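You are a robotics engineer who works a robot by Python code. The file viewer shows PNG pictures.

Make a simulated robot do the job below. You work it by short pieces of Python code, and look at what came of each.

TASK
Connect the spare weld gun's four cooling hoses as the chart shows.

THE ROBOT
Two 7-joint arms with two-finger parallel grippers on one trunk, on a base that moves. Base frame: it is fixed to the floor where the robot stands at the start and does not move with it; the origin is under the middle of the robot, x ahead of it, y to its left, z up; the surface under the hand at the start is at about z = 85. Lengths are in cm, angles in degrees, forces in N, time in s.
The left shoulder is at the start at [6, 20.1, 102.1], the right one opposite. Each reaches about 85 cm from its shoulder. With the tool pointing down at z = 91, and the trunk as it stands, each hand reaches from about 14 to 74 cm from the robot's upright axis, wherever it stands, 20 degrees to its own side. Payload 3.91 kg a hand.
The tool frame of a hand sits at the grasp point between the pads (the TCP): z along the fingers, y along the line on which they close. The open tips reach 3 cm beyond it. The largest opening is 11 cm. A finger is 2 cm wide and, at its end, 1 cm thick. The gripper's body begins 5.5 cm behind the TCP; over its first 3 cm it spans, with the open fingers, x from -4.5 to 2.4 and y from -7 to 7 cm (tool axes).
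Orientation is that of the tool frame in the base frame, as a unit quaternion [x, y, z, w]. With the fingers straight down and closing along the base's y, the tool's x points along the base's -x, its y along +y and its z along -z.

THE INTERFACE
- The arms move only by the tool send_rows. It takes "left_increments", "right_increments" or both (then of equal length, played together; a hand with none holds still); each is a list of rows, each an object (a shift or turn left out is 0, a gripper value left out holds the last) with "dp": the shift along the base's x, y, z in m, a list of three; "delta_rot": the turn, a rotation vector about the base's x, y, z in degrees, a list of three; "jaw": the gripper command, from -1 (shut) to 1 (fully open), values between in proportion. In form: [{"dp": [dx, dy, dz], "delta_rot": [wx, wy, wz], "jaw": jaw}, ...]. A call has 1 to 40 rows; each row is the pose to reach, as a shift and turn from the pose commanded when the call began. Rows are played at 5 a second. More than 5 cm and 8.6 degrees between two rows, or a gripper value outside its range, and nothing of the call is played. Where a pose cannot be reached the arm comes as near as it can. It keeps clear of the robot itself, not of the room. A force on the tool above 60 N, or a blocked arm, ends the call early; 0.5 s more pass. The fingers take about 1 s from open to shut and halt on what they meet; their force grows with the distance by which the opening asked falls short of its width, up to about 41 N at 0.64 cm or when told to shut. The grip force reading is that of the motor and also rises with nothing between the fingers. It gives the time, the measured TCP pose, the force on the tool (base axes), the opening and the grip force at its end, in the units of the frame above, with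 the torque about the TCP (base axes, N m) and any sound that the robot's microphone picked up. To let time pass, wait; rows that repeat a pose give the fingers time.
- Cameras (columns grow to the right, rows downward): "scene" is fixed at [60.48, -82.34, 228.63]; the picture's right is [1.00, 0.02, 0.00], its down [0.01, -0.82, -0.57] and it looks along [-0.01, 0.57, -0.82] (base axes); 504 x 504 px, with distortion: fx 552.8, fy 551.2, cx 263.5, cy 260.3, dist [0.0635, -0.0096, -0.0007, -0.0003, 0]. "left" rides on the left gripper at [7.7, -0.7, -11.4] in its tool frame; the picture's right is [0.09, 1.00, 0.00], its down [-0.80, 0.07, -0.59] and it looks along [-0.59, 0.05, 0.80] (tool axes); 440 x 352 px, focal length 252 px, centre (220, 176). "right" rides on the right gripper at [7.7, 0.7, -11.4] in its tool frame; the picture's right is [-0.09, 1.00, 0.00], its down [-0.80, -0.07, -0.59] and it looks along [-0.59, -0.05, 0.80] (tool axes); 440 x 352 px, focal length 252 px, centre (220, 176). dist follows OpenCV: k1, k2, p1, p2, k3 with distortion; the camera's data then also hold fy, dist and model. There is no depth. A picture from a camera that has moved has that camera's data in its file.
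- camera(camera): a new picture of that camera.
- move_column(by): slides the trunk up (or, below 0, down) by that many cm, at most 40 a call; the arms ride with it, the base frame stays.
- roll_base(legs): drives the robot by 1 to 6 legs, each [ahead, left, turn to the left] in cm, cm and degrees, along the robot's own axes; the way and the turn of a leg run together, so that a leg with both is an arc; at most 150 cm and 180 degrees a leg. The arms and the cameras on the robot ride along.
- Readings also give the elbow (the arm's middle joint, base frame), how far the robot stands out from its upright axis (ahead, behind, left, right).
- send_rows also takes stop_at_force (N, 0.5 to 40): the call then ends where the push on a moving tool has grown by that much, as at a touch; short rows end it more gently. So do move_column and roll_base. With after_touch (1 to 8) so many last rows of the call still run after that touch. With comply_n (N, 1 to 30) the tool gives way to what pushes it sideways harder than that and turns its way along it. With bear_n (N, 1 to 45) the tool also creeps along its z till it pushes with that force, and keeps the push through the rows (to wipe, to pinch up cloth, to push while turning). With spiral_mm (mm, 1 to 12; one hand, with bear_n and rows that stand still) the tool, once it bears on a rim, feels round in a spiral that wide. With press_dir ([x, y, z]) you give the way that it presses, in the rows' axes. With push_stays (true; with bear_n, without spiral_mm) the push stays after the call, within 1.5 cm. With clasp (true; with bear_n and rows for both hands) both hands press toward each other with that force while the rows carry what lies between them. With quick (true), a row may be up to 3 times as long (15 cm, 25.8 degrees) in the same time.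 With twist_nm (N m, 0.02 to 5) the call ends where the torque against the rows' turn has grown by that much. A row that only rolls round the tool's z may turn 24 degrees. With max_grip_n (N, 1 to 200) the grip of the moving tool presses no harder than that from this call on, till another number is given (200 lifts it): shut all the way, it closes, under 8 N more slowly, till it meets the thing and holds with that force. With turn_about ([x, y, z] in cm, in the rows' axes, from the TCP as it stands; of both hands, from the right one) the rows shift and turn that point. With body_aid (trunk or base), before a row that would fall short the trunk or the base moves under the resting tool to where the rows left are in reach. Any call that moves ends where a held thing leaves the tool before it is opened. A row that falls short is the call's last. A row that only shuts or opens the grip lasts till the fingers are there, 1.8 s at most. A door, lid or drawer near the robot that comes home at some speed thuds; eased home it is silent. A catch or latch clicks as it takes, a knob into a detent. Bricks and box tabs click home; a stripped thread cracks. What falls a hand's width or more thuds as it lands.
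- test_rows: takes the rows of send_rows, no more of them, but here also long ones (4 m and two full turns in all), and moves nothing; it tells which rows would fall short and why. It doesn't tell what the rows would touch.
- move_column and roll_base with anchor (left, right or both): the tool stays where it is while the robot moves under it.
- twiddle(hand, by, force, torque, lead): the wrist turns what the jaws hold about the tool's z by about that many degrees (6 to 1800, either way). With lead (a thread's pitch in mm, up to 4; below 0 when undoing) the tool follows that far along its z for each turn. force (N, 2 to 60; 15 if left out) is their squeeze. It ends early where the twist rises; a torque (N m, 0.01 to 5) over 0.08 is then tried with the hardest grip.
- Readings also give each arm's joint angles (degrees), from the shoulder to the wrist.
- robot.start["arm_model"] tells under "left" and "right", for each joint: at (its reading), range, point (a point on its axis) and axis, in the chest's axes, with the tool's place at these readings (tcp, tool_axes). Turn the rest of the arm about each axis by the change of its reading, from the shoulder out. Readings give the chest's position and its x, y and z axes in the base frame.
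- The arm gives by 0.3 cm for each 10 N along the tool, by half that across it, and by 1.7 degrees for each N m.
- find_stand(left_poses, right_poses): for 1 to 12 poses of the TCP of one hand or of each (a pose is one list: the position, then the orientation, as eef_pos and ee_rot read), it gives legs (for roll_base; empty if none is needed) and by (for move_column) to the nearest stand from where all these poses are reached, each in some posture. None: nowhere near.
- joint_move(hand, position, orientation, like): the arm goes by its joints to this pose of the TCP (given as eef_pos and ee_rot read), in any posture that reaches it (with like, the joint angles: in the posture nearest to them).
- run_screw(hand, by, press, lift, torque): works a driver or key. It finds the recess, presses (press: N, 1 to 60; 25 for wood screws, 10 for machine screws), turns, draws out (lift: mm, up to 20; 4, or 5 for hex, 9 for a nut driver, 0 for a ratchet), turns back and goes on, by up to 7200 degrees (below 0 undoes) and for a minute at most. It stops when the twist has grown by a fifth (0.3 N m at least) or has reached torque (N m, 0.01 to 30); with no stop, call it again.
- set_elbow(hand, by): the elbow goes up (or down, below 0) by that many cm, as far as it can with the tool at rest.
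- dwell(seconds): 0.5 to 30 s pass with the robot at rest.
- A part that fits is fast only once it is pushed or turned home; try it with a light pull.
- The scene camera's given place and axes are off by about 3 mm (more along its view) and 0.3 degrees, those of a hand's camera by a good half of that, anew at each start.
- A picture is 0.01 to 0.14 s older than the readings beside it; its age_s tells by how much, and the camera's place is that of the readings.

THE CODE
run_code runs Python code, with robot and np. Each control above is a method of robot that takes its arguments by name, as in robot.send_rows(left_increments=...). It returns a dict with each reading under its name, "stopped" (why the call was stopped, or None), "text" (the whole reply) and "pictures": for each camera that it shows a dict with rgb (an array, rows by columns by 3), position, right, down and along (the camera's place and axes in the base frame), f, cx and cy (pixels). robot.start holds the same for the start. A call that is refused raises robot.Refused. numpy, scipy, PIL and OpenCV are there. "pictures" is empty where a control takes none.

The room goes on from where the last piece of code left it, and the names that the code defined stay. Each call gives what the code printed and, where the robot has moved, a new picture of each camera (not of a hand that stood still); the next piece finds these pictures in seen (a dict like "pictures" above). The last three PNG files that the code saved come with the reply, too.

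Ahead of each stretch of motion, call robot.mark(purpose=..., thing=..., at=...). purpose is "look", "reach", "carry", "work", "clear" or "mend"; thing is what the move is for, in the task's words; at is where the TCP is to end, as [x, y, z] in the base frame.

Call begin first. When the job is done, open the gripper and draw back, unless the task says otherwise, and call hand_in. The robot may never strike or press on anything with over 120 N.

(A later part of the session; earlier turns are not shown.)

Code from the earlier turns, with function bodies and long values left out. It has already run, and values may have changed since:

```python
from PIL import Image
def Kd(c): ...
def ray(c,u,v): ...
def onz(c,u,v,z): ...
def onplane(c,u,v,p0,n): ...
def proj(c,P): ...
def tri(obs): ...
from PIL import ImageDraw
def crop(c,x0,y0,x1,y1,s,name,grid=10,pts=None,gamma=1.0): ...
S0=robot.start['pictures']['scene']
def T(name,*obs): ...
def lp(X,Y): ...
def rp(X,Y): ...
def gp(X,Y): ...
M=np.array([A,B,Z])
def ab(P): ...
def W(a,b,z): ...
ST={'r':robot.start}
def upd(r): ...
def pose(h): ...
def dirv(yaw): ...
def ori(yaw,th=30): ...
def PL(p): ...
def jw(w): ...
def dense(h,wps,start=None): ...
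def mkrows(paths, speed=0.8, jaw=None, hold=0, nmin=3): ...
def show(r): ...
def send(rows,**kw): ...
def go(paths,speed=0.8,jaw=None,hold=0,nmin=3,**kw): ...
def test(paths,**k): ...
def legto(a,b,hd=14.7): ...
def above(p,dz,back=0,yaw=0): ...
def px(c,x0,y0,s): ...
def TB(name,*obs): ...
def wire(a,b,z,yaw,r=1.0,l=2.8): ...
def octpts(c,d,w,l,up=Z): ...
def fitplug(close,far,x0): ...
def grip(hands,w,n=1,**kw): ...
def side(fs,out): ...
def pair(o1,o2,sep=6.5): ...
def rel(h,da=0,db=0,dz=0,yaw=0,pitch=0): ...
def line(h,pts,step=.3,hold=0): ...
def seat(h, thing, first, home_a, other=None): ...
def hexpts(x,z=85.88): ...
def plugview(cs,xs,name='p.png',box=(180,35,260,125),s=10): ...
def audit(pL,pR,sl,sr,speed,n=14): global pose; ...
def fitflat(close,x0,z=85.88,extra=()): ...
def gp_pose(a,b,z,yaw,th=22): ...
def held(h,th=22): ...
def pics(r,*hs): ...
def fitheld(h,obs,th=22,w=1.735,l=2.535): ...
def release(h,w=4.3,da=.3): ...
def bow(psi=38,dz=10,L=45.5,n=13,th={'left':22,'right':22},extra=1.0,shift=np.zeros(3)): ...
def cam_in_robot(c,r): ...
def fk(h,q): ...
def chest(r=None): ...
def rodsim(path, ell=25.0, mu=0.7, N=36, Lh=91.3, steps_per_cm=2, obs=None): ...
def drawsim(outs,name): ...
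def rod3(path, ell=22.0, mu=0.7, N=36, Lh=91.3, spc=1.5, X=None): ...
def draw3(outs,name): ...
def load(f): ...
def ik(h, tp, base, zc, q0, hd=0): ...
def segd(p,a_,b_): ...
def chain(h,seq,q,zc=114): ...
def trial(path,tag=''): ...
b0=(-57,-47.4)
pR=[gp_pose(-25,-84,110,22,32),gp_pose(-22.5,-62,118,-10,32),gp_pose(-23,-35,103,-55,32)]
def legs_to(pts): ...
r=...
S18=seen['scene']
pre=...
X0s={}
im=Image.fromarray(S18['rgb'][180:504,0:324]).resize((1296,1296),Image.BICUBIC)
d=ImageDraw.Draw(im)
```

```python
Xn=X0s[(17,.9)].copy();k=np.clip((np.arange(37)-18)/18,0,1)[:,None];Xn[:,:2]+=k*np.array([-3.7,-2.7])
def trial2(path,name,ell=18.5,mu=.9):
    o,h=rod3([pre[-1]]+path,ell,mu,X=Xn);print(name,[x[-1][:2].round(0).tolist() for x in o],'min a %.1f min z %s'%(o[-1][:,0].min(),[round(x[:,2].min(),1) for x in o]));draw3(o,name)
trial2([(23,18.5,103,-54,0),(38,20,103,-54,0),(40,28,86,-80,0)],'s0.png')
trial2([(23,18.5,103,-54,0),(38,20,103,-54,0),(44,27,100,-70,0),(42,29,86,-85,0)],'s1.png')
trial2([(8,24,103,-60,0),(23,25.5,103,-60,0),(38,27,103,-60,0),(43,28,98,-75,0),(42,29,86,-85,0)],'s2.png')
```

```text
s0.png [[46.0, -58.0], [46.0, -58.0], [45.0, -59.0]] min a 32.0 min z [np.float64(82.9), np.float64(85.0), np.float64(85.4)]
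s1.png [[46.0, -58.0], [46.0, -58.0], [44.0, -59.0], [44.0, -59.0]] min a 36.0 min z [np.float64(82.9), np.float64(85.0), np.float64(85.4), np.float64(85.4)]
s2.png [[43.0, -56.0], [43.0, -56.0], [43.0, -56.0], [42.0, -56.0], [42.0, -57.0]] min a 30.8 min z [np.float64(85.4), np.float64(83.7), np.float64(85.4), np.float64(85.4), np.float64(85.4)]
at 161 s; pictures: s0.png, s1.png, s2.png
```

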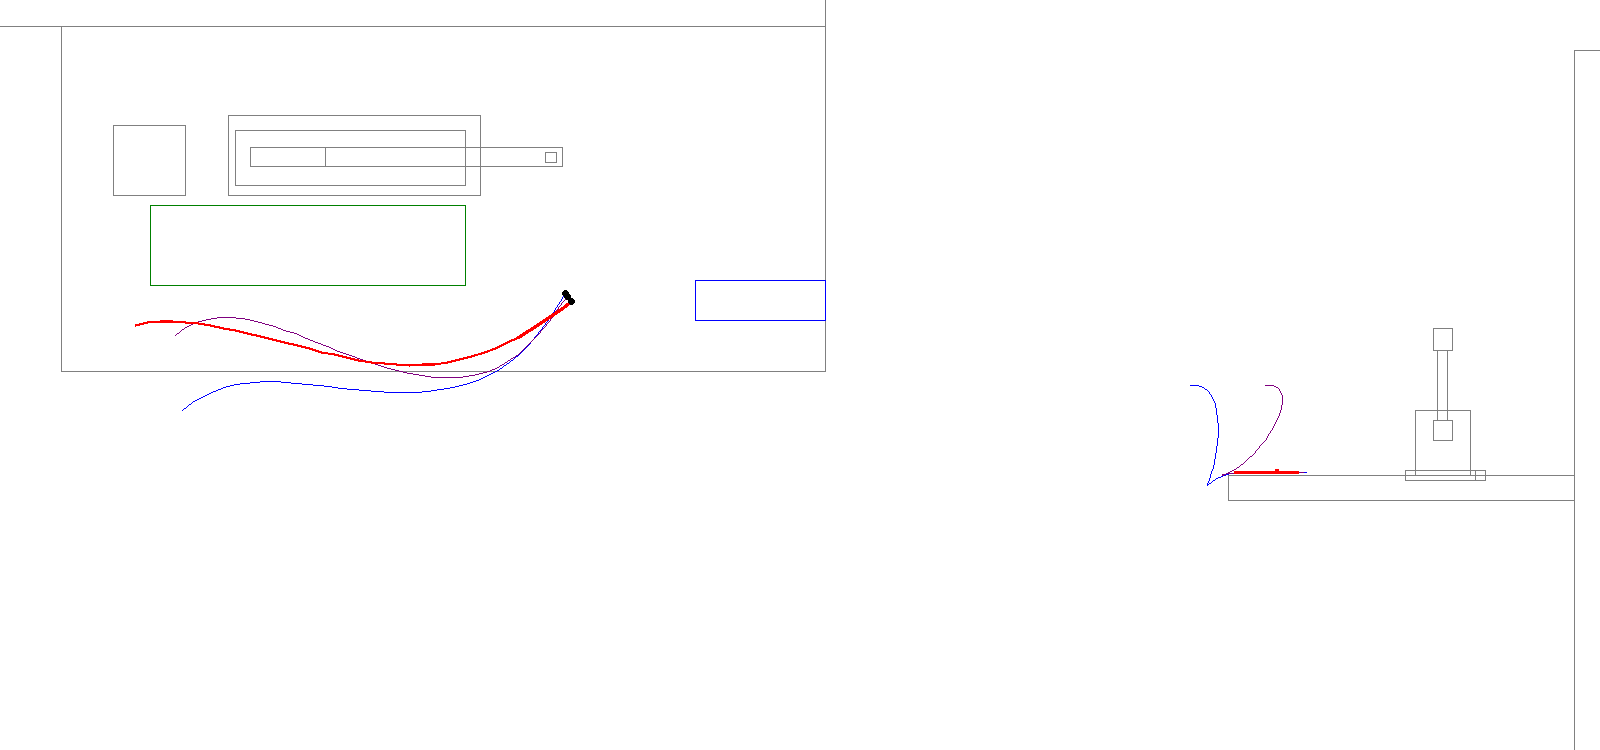

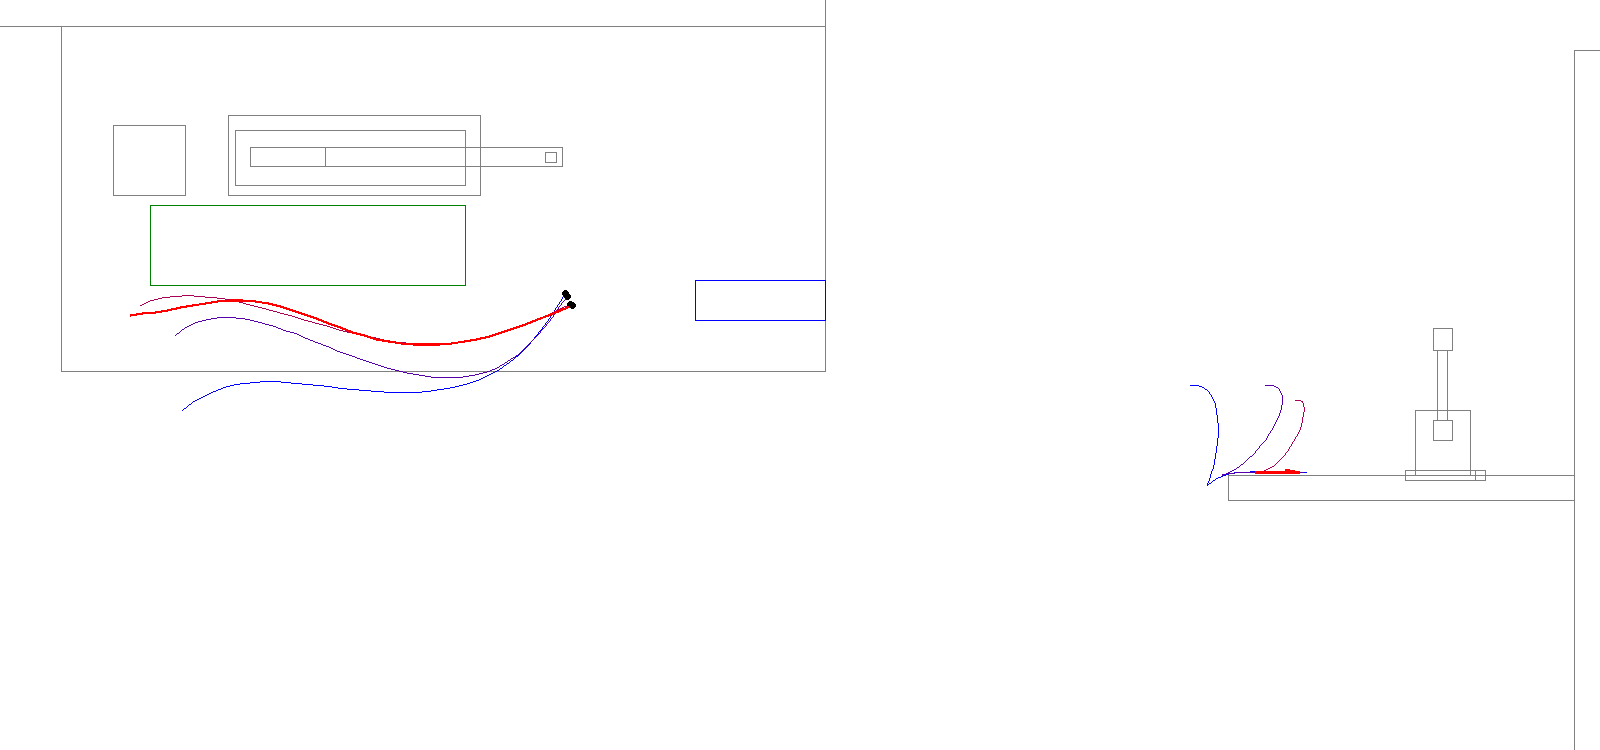

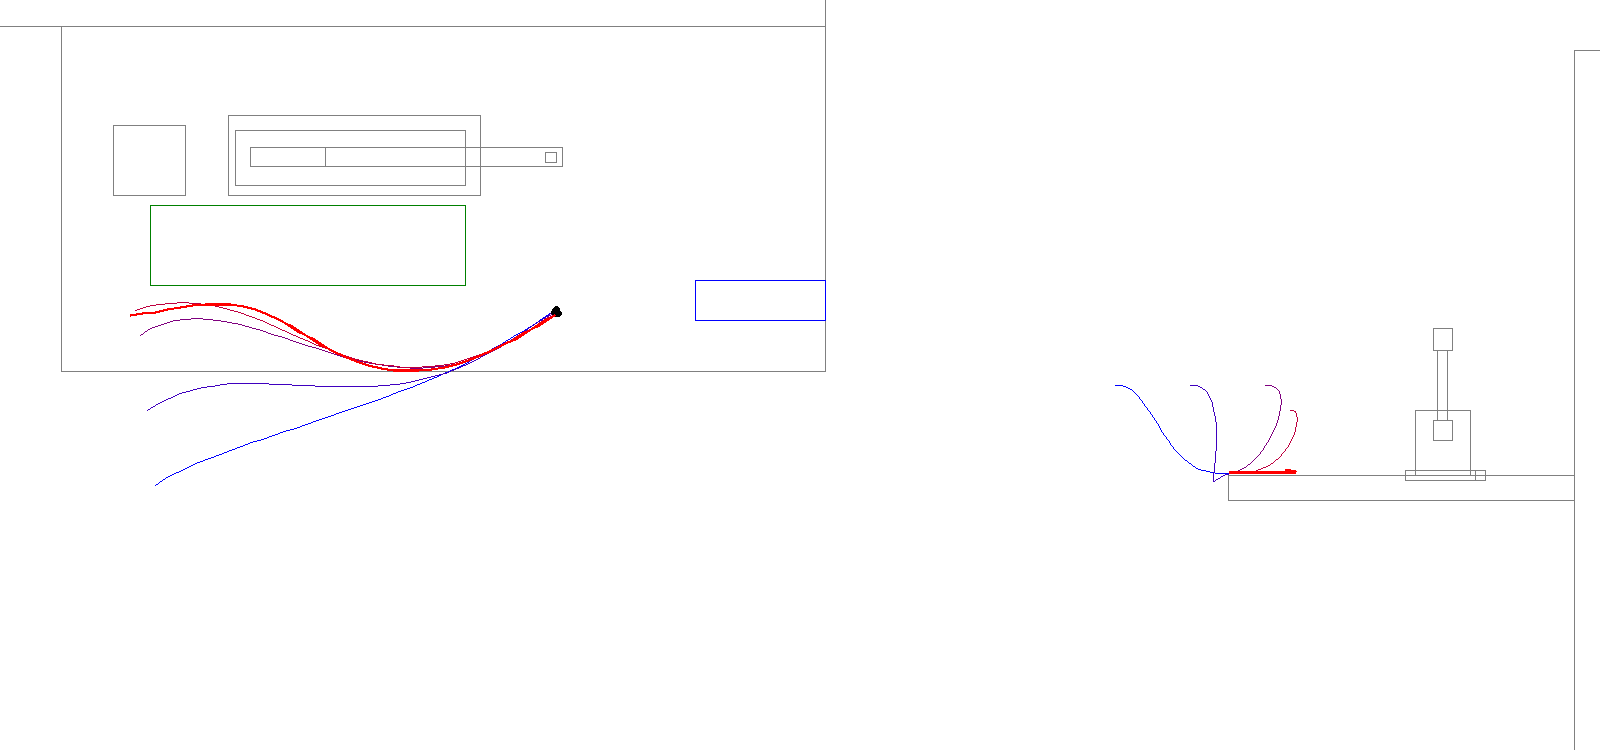

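```python
r=upd(robot.roll_base(legs=[legto(8,6.3)]));show(r);print(r['stands out'])
for yaw in(-82,-74):
    pR=[gp_pose(44.5,26.5,99,-66,32),gp_pose(42.5,28.5,87.5,yaw,32),gp_pose(42.5,28.5,85.8,yaw,32)];test({'right':pR},speed=.5)
```

```text
t 163.8 stopped=None
 left abz [ 40.73  37.14 134.1 ] yaw 0.8 tilt 10.2 roll 0.1 F [-0.19  0.46 -0.1 ] T [-0.    0.03  0.02] w 4.33 g 0 q [-3, -12, 6, 86, -20, 97, 3]
 right abz [ 42.24  20.17 105.25] yaw -54.8 tilt 32.2 roll -0.1 F [ 0.31 -0.8   0.2 ] T [ 0.02 -0.01 -0.05] w 1.64 g 41 q [-39, 65, 39, 83, -63, 97, 151]
 base [8.58 6.43] hd 15.1 chest z 114.0
[38.4, 28.7, 38.2, 29.7]
every row is in reach
every row is in reach
at 164 s; pictures: scene, right, left
```

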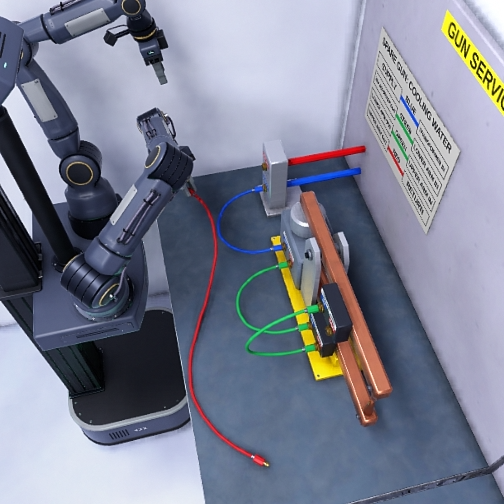

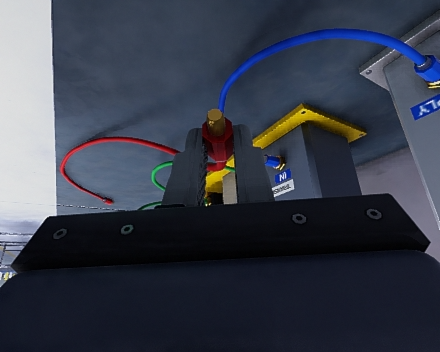

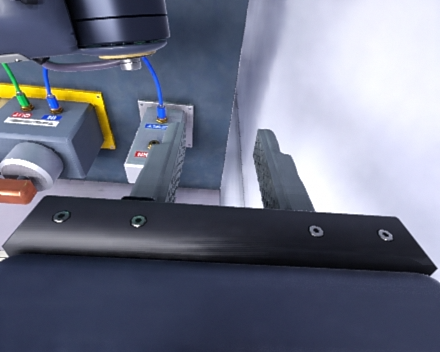

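```python
pR=[gp_pose(44.5,26.5,99,-66,32),gp_pose(42.5,28.5,87.2,-82,32)]
r=go({'right':pR},speed=.5)
if r['stopped'] is None: r=go({'right':[gp_pose(42.5,28.5,85.85,-82,32)]},speed=.15,stop_at_force=3)
print(r['stands out'])
```

```text
t 166.9 stopped=None
 left abz [ 40.63  37.12 133.98] yaw 0.8 tilt 10.2 roll 0.1 F [ 1.06 -0.28  0.5 ] T [ 0.03 -0.03  0.03] w 4.33 g 0 q [-3, -12, 6, 86, -20, 97, 4]
 right abz [42.32 29.84 89.53] yaw -82.2 tilt 32.0 roll 0.0 F [ 0.33  0.85 -0.4 ] T [0.03 0.01 0.02] w 1.64 g 41 q [-50, 97, 29, 42, -55, 98, 163]
 base [8.57 6.44] hd 15.1 chest z 114.1
 >> right joints allow a turn about the tool's z of: [10.0, -330.0]
t 168.5 stopped=stopped in row 4 (right hand): the force on the tool changed by as much as was asked; the commanded pose now lies on the row's line, as far along as the tool got
 left abz [ 40.64  37.11 133.97] yaw 0.8 tilt 10.2 roll 0.1 F [ 0.58 -0.15  0.  ] T [-0.02  0.03  0.02] w 4.33 g 0 q [-3, -12, 6, 86, -20, 97, 4]
 right abz [42.38 29.76 88.08] yaw -82.0 tilt 32.0 roll 0.1 F [ 0.24 -0.27 -0.7 ] T [-0.01 -0.06  0.04] w 1.64 g 41 q [-51, 98, 28, 42, -55, 96, 163]
 base [8.57 6.43] hd 15.1 chest z 114.1
 >> right joints allow a turn about the tool's z of: [10.0, -330.0] | stopped in row 4 (right hand): the force on the tool changed by as much as was asked; the commanded pose now lies on the row's line, as far along as the tool got
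[39.7, 28.7, 39.5, 29.7]
at 168 s; pictures: scene, right
```

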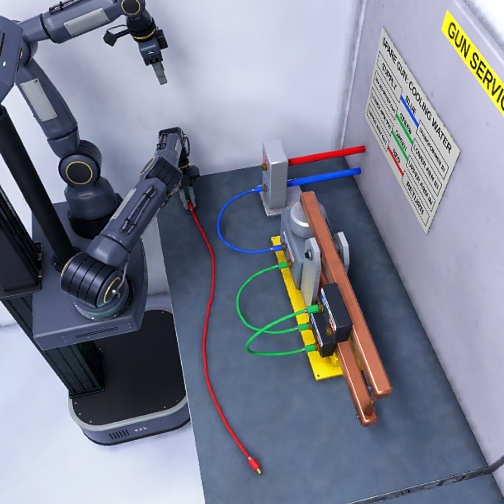

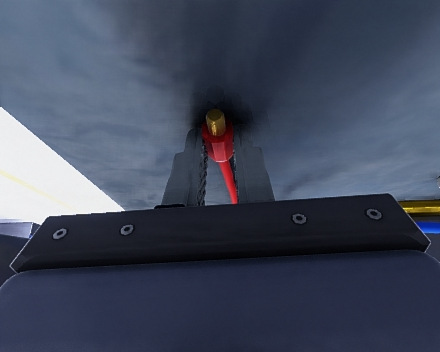

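```python
robot.mark(purpose='clear',thing='red hose plug laid on the bench',at=rel('right',0,0,5)[0].tolist())
r=release('right',da=0)
R19,S19=pics(r,'right','scene')
crop(R19,170,80,270,180,9,'r.png',pts=proj(R19,hexpts((42.5,28.5,-82))),gamma=.7)
crop(S19,230,440,280,490,16,'a.png')
```

```text
t 169.6 stopped=None
 left abz [ 40.63  37.12 133.98] yaw 0.8 tilt 10.2 roll 0.1 F [-0.41  0.    0.  ] T [-0.02 -0.    0.01] w 4.33 g 0 q [-3, -12, 6, 86, -20, 97, 4]
 right abz [42.29 29.58 88.14] yaw -82.1 tilt 32.0 roll -0.0 F [ 0.46 -0.22 -0.1 ] T [ 0.03 -0.02  0.01] w 4.32 g 0 q [-50, 98, 28, 42, -55, 96, 163]
 base [8.57 6.43] hd 15.1 chest z 114.1
 >> right joints allow a turn about the tool's z of: [10.0, -330.0]
at 170 s; pictures: scene, right, r.png, a.png
```

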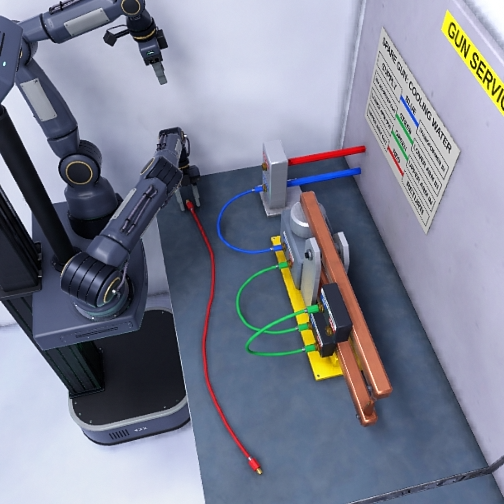

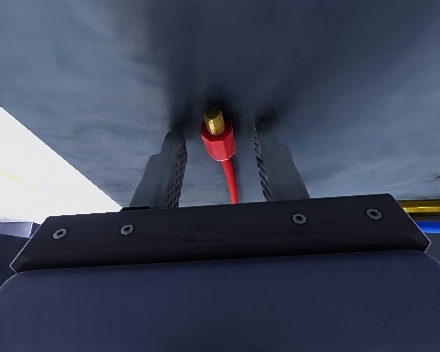

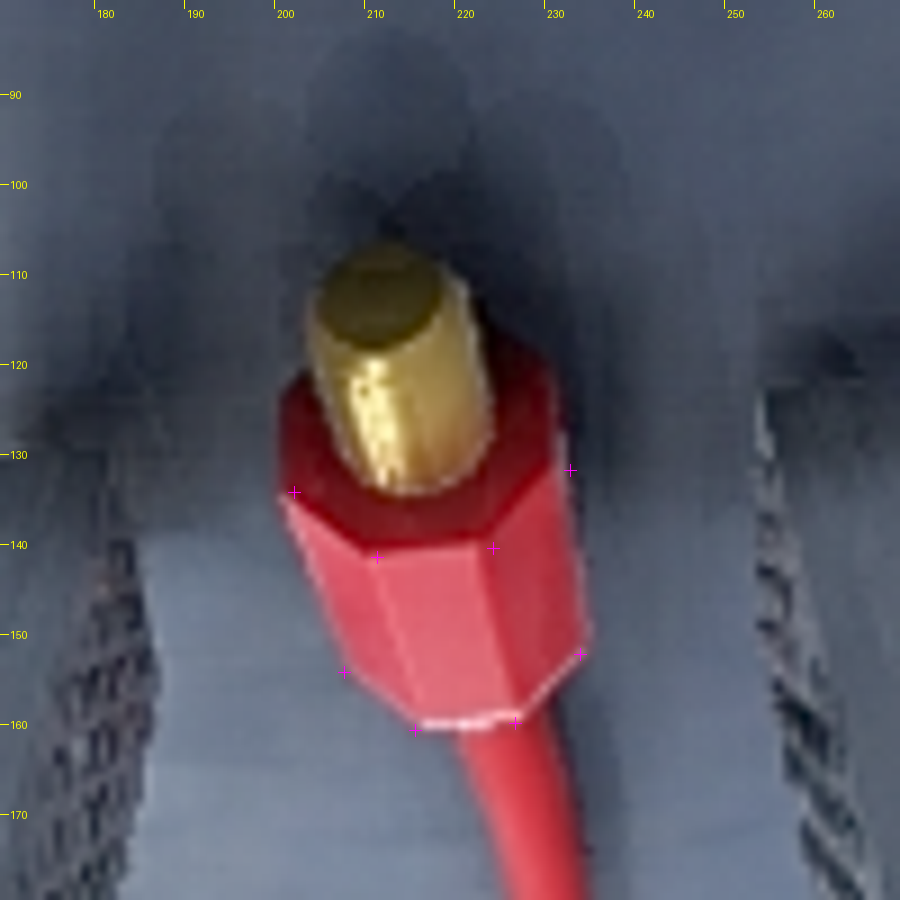

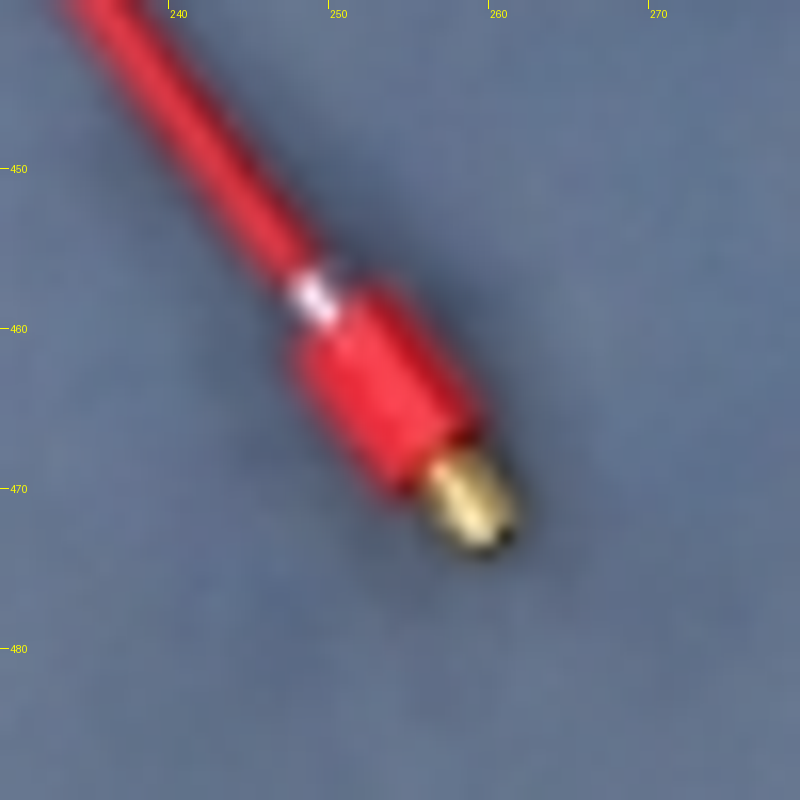

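```python
s19=px(S19,230,440,16)
c2=ab(onz(*s19(390,392),85.9));t2=ab(onz(*s19(492,540),85.9));f2=ab(onz(*s19(318,292),85.9))
y2=np.degrees(np.arctan2(*(t2-f2)[1::-1]));print(c2,y2)
print('bias ref',ab(onz(S0,213.3,451,85.9)),'true 35.12,-53.05')
c2[:2]+=np.array([35.12,-53.05])-ab(onz(S0,213.3,451,85.9))[:2]
pl=gp_pose(42.47,28.5,85.83,100);pr=gp_pose(c2[0],c2[1],85.83,y2)
pR=[rel('right',0,0,5),gp_pose(44,0,106,-72,26),gp_pose(44,-35,108,-68),above(pr,4.5)]
pL=[pose('left'),(pose('left')[0]+W(.5,-1,-1),ori(12,12)),gp_pose(42.5,31,112,65),above(pl,4.5)]
rows=mkrows({'left':pL,'right':pR},speed=.85);print(len(rows['left_increments']))
print(robot.test_rows(**rows)['text'][:600])
```

```text
[ 44.11 -58.25  85.9 ] -67.09776477727536
bias ref [ 34.89 -52.75  85.9 ] true 35.12,-53.05
33
every row is in reach
at 170 s; pictures: scene
```

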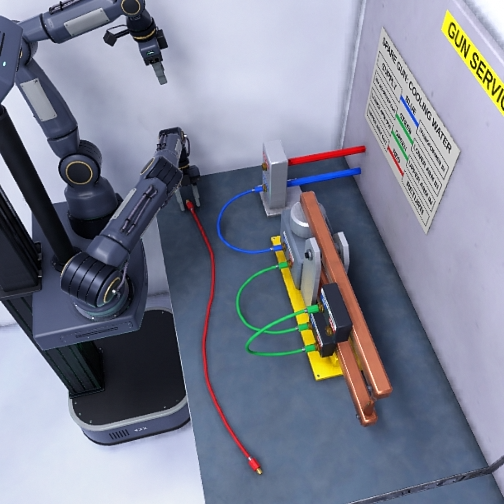

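```python
pR=[rel('right',0,0,5),gp_pose(44,0,106,-72,26),gp_pose(43,-42,106,-68),above(pr,4.5)]
robot.mark(purpose='reach',thing='red hose plugs',at=pr[0].tolist())
r=go({'left':pL,'right':pR},speed=.85);print(r['stands out'])
L20,R20=pics(r,'left','right')
plugview([L20,R20],[(42.47,28.5,100),(c2[0],c2[1],y2)],box=(180,45,260,135))
```

```text
t 177.6 stopped=None
 left abz [42.67 27.27 92.72] yaw 100.0 tilt 22.3 roll 0.3 F [ 0.54  0.48 -0.5 ] T [-0.03 -0.   -0.01] w 4.33 g 0 q [-2, 42, 11, 124, -65, 54, 169]
 right abz [ 44.04 -57.71  92.6 ] yaw -67.0 tilt 21.8 roll 0.1 F [ 0.92 -0.45 -0.7 ] T [-0.01  0.04 -0.01] w 4.32 g 0 q [48, 34, -7, 91, -36, 21, 42]
 base [8.57 6.43] hd 15.1 chest z 114.1
 >> left joints allow a turn about the tool's z of: [350.0, -120.0] | right joints allow a turn about the tool's z of: [210.0, -240.0]
[41.2, 28.7, 35.0, 67.3]
at 178 s; pictures: scene, right, left, p.png
```

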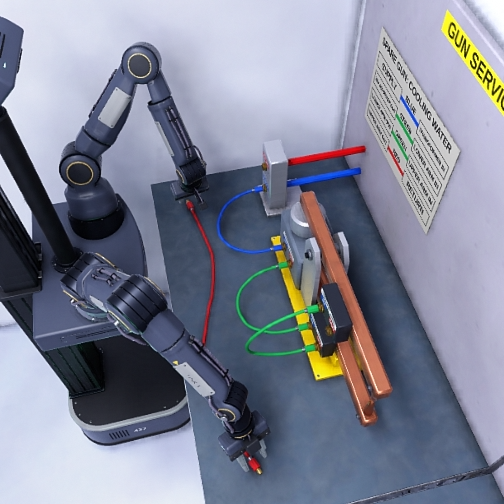

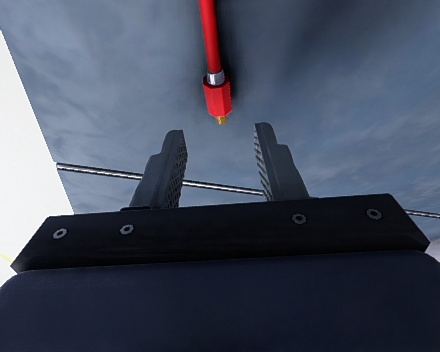

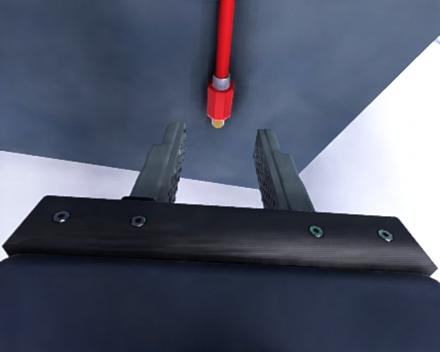

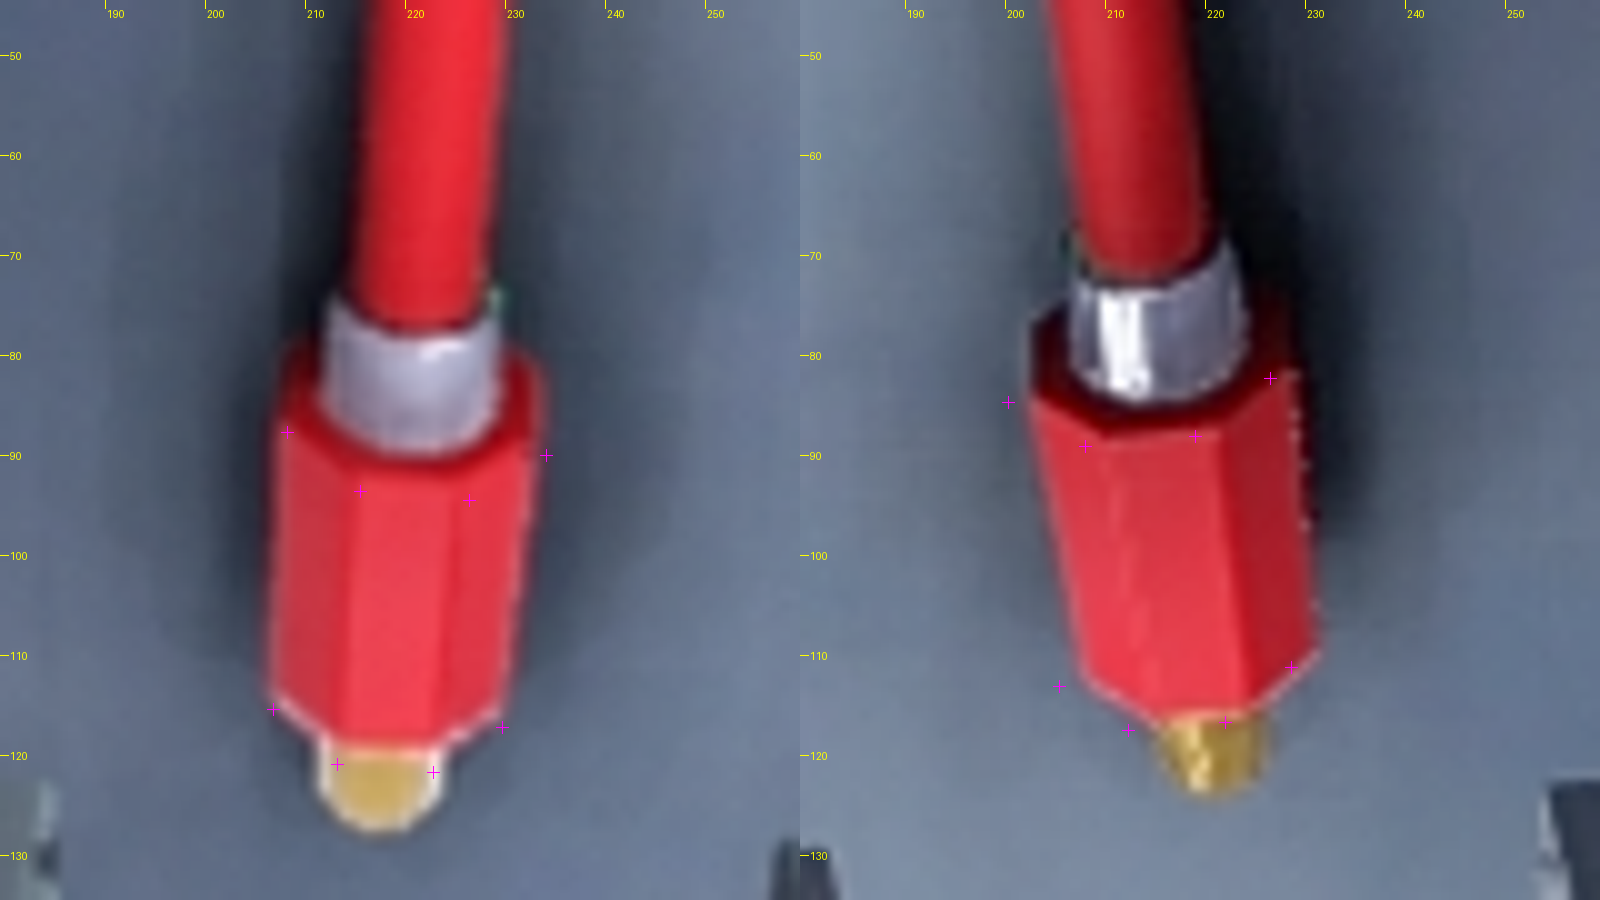

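```python
l20=px(L20,180,45,10);r20=lambda X,Y:px(R20,180,45,10)(X-800,Y)
xl=fitflat([l20(278,420),l20(350,470),l20(455,478),l20(540,440),l20(270,697),l20(330,740),l20(435,750),l20(502,714)],[42.5,28.5,100])
xr=fitflat([r20(1030,395),r20(1106,437),r20(1218,426),r20(1294,372),r20(1085,680),r20(1155,724),r20(1250,711),r20(1320,653)],[44.3,-58.5,-67])
pl=gp_pose(xl[0],xl[1],85.8,min(xl[2],99));pr=gp_pose(*(xr[:2]-.08*np.array([np.cos(np.radians(xr[2])),np.sin(np.radians(xr[2]))])),85.82,xr[2])
tr=robot.test_rows(**mkrows({'left':[pl],'right':[pr]},speed=.25))['text'];print(tr[:600])
if tr.startswith('every row'):
    r=go({'left':[pl],'right':[pr]},speed=.25,stop_at_force=4)
    if max(pose(h)[0][2] for h in('left','right'))<88.35: r=grip(['left','right'],0)
```

```text
[ 42.56  28.35 101.  ] rms 0.44
[ 44.47 -58.43 -65.89] rms 0.22
every row is in reach
t 180.6 stopped=stopped in row 6 (right hand): the force on the tool changed by as much as was asked; the commanded pose now lies on the row's line, as far along as the tool got
 left abz [42.66 27.42 88.23] yaw 99.1 tilt 22.1 roll -0.1 F [-0.85  1.88  2.5 ] T [ 0.09 -0.04  0.03] w 4.33 g 1 q [-10, 49, -3, 123, -68, 42, 172]
 right abz [ 44.   -57.46  88.  ] yaw -65.9 tilt 22.1 roll -0.0 F [0.13 0.9  2.2 ] T [ 0.05 -0.03  0.04] w 4.32 g 0 q [47, 40, -11, 91, -37, 14, 45]
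 base [8.57 6.44] hd 15.1 chest z 114.1
 >> left joints allow a turn about the tool's z of: [350.0, -120.0] | right joints allow a turn about the tool's z of: [210.0, -240.0] | stopped in row 6 (right hand): the force on the tool changed by as much as was asked; the commanded pose now lies on the row's line, as far along as the tool got
t 182.1 stopped=None
 left abz [42.63 27.42 88.23] yaw 99.1 tilt 22.0 roll -0.1 F [1.14 0.42 1.4 ] T [-0.01 -0.01  0.03] w 1.63 g 41 q [-10, 49, -3, 123, -68, 42, 172]
 right abz [ 44.05 -57.45  88.  ] yaw -65.9 tilt 22.0 roll -0.1 F [-1.33  0.45 -0.8 ] T [-0.03  0.05 -0.03] w 1.63 g 41 q [47, 40, -10, 91, -37, 15, 45]
 base [8.57 6.44] hd 15.1 chest z 114.1
 >> left joints allow a turn about the tool's z of: [350.0, -120.0] | right joints allow a turn about the tool's z of: [210.0, -240.0]
at 182 s; pictures: scene, right, left
```

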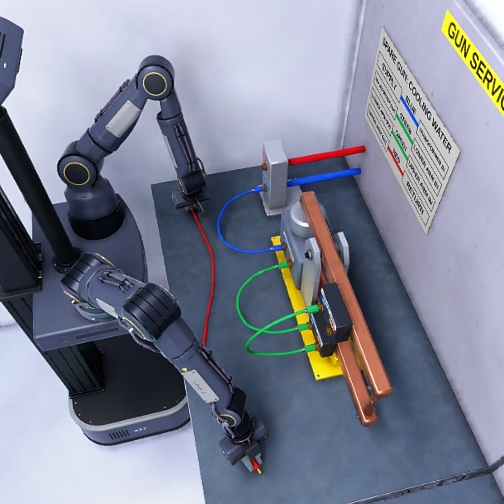

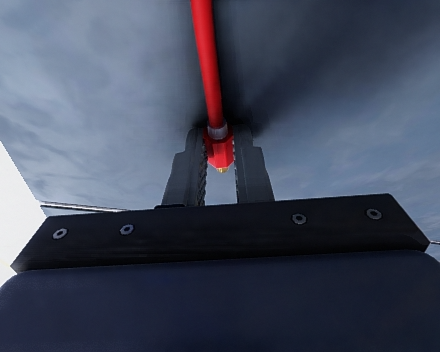

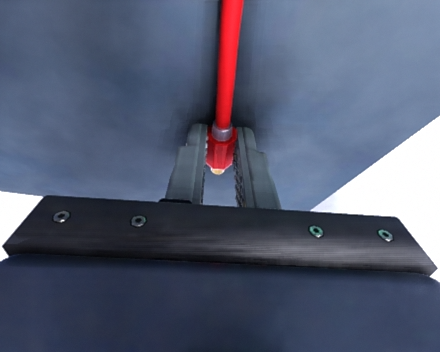

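```python
def rod2(pathL,pathR,Lh=90.4,ell=18.5,N=36,X=None,mu=.9):
    ds=Lh/N;n3=3*(N+1);EI=ell**3;m=ds*np.ones(N+1)
    D=np.zeros((N-1,N+1))
    for i in range(N-1):D[i,i:i+3]=[1,-2,1]
    Kb=np.kron(EI/ds**3*D.T@D,np.eye(3));ks=3e4;ii=np.arange(N);out=[]
    if X is None:
        s=np.linspace(0,1,N+1)[:,None];X=np.array(pathL[0][:3])*(1-s)+np.array(pathR[0][:3])*s;X[:,0]-=9*np.sin(np.pi*s[:,0])**2
    for k in range(1,len(pathL)):
        for t in np.linspace(0,1,16)[1:]:
            pl_=np.array(pathL[k-1])*(1-t)+np.array(pathL[k])*t;pr_=np.array(pathR[k-1])*(1-t)+np.array(pathR[k])*t
            dv=lambda y:np.array([np.cos(np.radians(y)),np.sin(np.radians(y)),0])
            X[0]=pl_[:3];X[1]=X[0]-ds*dv(pl_[3]);X[-1]=pr_[:3];X[-2]=X[-1]-ds*dv(pr_[3])
            for it in range(25):
                H=Kb.copy();g=Kb@X.ravel();g[2::3]+=m
                e=np.diff(X,axis=0);l=np.linalg.norm(e,axis=1);tt=e/l[:,None];J=np.zeros((N,n3))
                for c in range(3):J[ii,3*ii+c]=-tt[:,c];J[ii,3*ii+3+c]=tt[:,c]
                H+=ks*J.T@J+1.0*np.eye(n3);g+=ks*J.T@(l-ds)
                for i in np.where((X[:,2]<85.5)&(X[:,0]>30.5))[0]: H[3*i+2,3*i+2]+=150;g[3*i+2]+=150*(X[i,2]-85.5)
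                dx=np.linalg.solve(H[6:-6,6:-6],g[6:-6]).reshape(-1,3);X[2:-2]-=dx*min(1,.8/np.abs(dx).max())
        out.append(X.copy())
    return out
G1=rod2([(65.4,-34.1,92,0)]*4,[(65.4,-55,100,-20),(65.4,-45,110.5,0),(65.4,-32.5,110.5,0),(65.4,-32.5,110.5,0)],Lh=43.5,N=20)[-1]
print(G1[::2].round(1).tolist())
PLs=[(42.5,28.3,85.9,99),(43,27.3,90,88),(47,25.5,98,55),(55,25,102,18),(61.2,25.2,102,0),(65.4,25.2,101.7,0)]
PRs=[(44.4,-58.4,85.9,-66),(44.7,-57.5,91,-60),(48,-51,107,-42),(55,-42.5,114,-14),(61.2,-39.05,110.8,0),(65.5,-39.05,110.5,0)]
o=rod2(PLs,PRs)
for X in o:
    dd=np.linalg.norm(X[:,None]-G1[None],axis=2);i,j=np.unravel_index(dd.argmin(),dd.shape)
    print('min a',X[X[:,0].argmin()],'min z %.1f'%X[:,2].min(),'to green %.1f'%dd.min(),X[i],G1[j])
print(o[-1][::3].round(1).tolist())
```

```text
[[65.4, -34.1, 92.0], [61.1, -34.1, 92.0], [56.7, -34.0, 92.3], [52.6, -33.8, 93.7], [49.6, -33.5, 96.7], [48.5, -33.1, 100.8], [49.7, -32.8, 104.9], [52.8, -32.6, 108.0], [56.8, -32.5, 109.7], [61.1, -32.5, 110.4], [65.4, -32.5, 110.5]]
min a [ 31.36 -23.38  85.46] min z 85.5 to green 18.3 [ 36.23 -42.49  87.97] [ 49.56 -33.53  96.68]
min a [ 35.91 -17.67  86.96] min z 86.0 to green 11.1 [ 38.2  -36.74  98.35] [ 48.72 -33.34  98.67]
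min a [ 37.81 -11.46  92.67] min z 91.9 to green 7.4 [ 42.56 -34.15 106.65] [ 48.83 -32.97 102.95]
min a [42.97 -6.15 91.28] min z 91.2 to green 1.3 [ 49.16 -33.92 105.23] [ 49.74 -32.81 104.92]
min a [47.21 -6.16 90.98] min z 90.9 to green 3.0 [ 52.28 -32.31 103.4 ] [ 49.74 -32.81 104.92]
[[65.4, 25.2, 101.7], [58.3, 23.8, 100.6], [53.1, 19.2, 97.5], [50.0, 13.2, 94.4], [48.2, 6.2, 92.0], [47.4, -1.1, 90.9], [47.2, -8.7, 91.3], [47.6, -15.9, 93.1], [48.7, -22.7, 96.3], [50.5, -28.7, 100.4], [53.5, -33.9, 104.9], [58.4, -37.8, 109.0], [65.5, -39.0, 110.5]]
at 182 s; pictures: none, as the robot has not moved
```

```python
pL=[gp_pose(43,27.6,90,88),gp_pose(47,25.5,98,55),gp_pose(55,25.1,102,18),gp_pose(61.2,25.2,102,0)]
pR=[gp_pose(44.7,-57.6,91,-60),gp_pose(48,-51,108,-42),gp_pose(55,-42.5,116.5,-14),gp_pose(61.2,-39.05,110.9,0)]
rows=mkrows({'left':pL,'right':pR},speed=.5);print(len(rows['left_increments']))
tr=robot.test_rows(**rows)['text'];print(tr[:600])
if tr.startswith('every row'):
    robot.mark(purpose='carry',thing='red hose to RETURN and upper arm OUT',at=pR[-1][0].tolist())
    r=send(rows);print(r['stands out'])
    L21,R21=pics(r,'left','right')
    crop(L21,160,105,290,215,11,'l.png',pts=proj(L21,[W(66.65,25.17,101.7)]),gamma=.8)
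    crop(R21,175,105,305,215,11,'r.png',pts=proj(R21,[W(66.75,-39.03,110.5)]),gamma=.7)
```

```text
31
every row is in reach
t 189.1 stopped=None
 left abz [ 60.26  25.25 104.13] yaw -0.1 tilt 21.6 roll 0.0 F [ 0.16 -0.56 -0.5 ] T [ 0.   -0.02  0.03] w 1.64 g 41 q [10, 30, 21, 105, -56, 39, 45]
 right abz [ 60.23 -38.87 113.3 ] yaw 0.1 tilt 21.9 roll 0.1 F [ 0.27  0.24 -1.2 ] T [ 0.03 -0.03 -0.04] w 1.63 g 41 q [44, 21, 26, 81, -23, 53, -15]
 base [8.57 6.44] hd 15.1 chest z 114.1
 >> left joints allow a turn about the tool's z of: [230.0, -220.0] | right joints allow a turn about the tool's z of: [200.0, -170.0]
[54.3, 28.7, 40.0, 51.1]
at 189 s; pictures: scene, right, left, l.png, r.png
```

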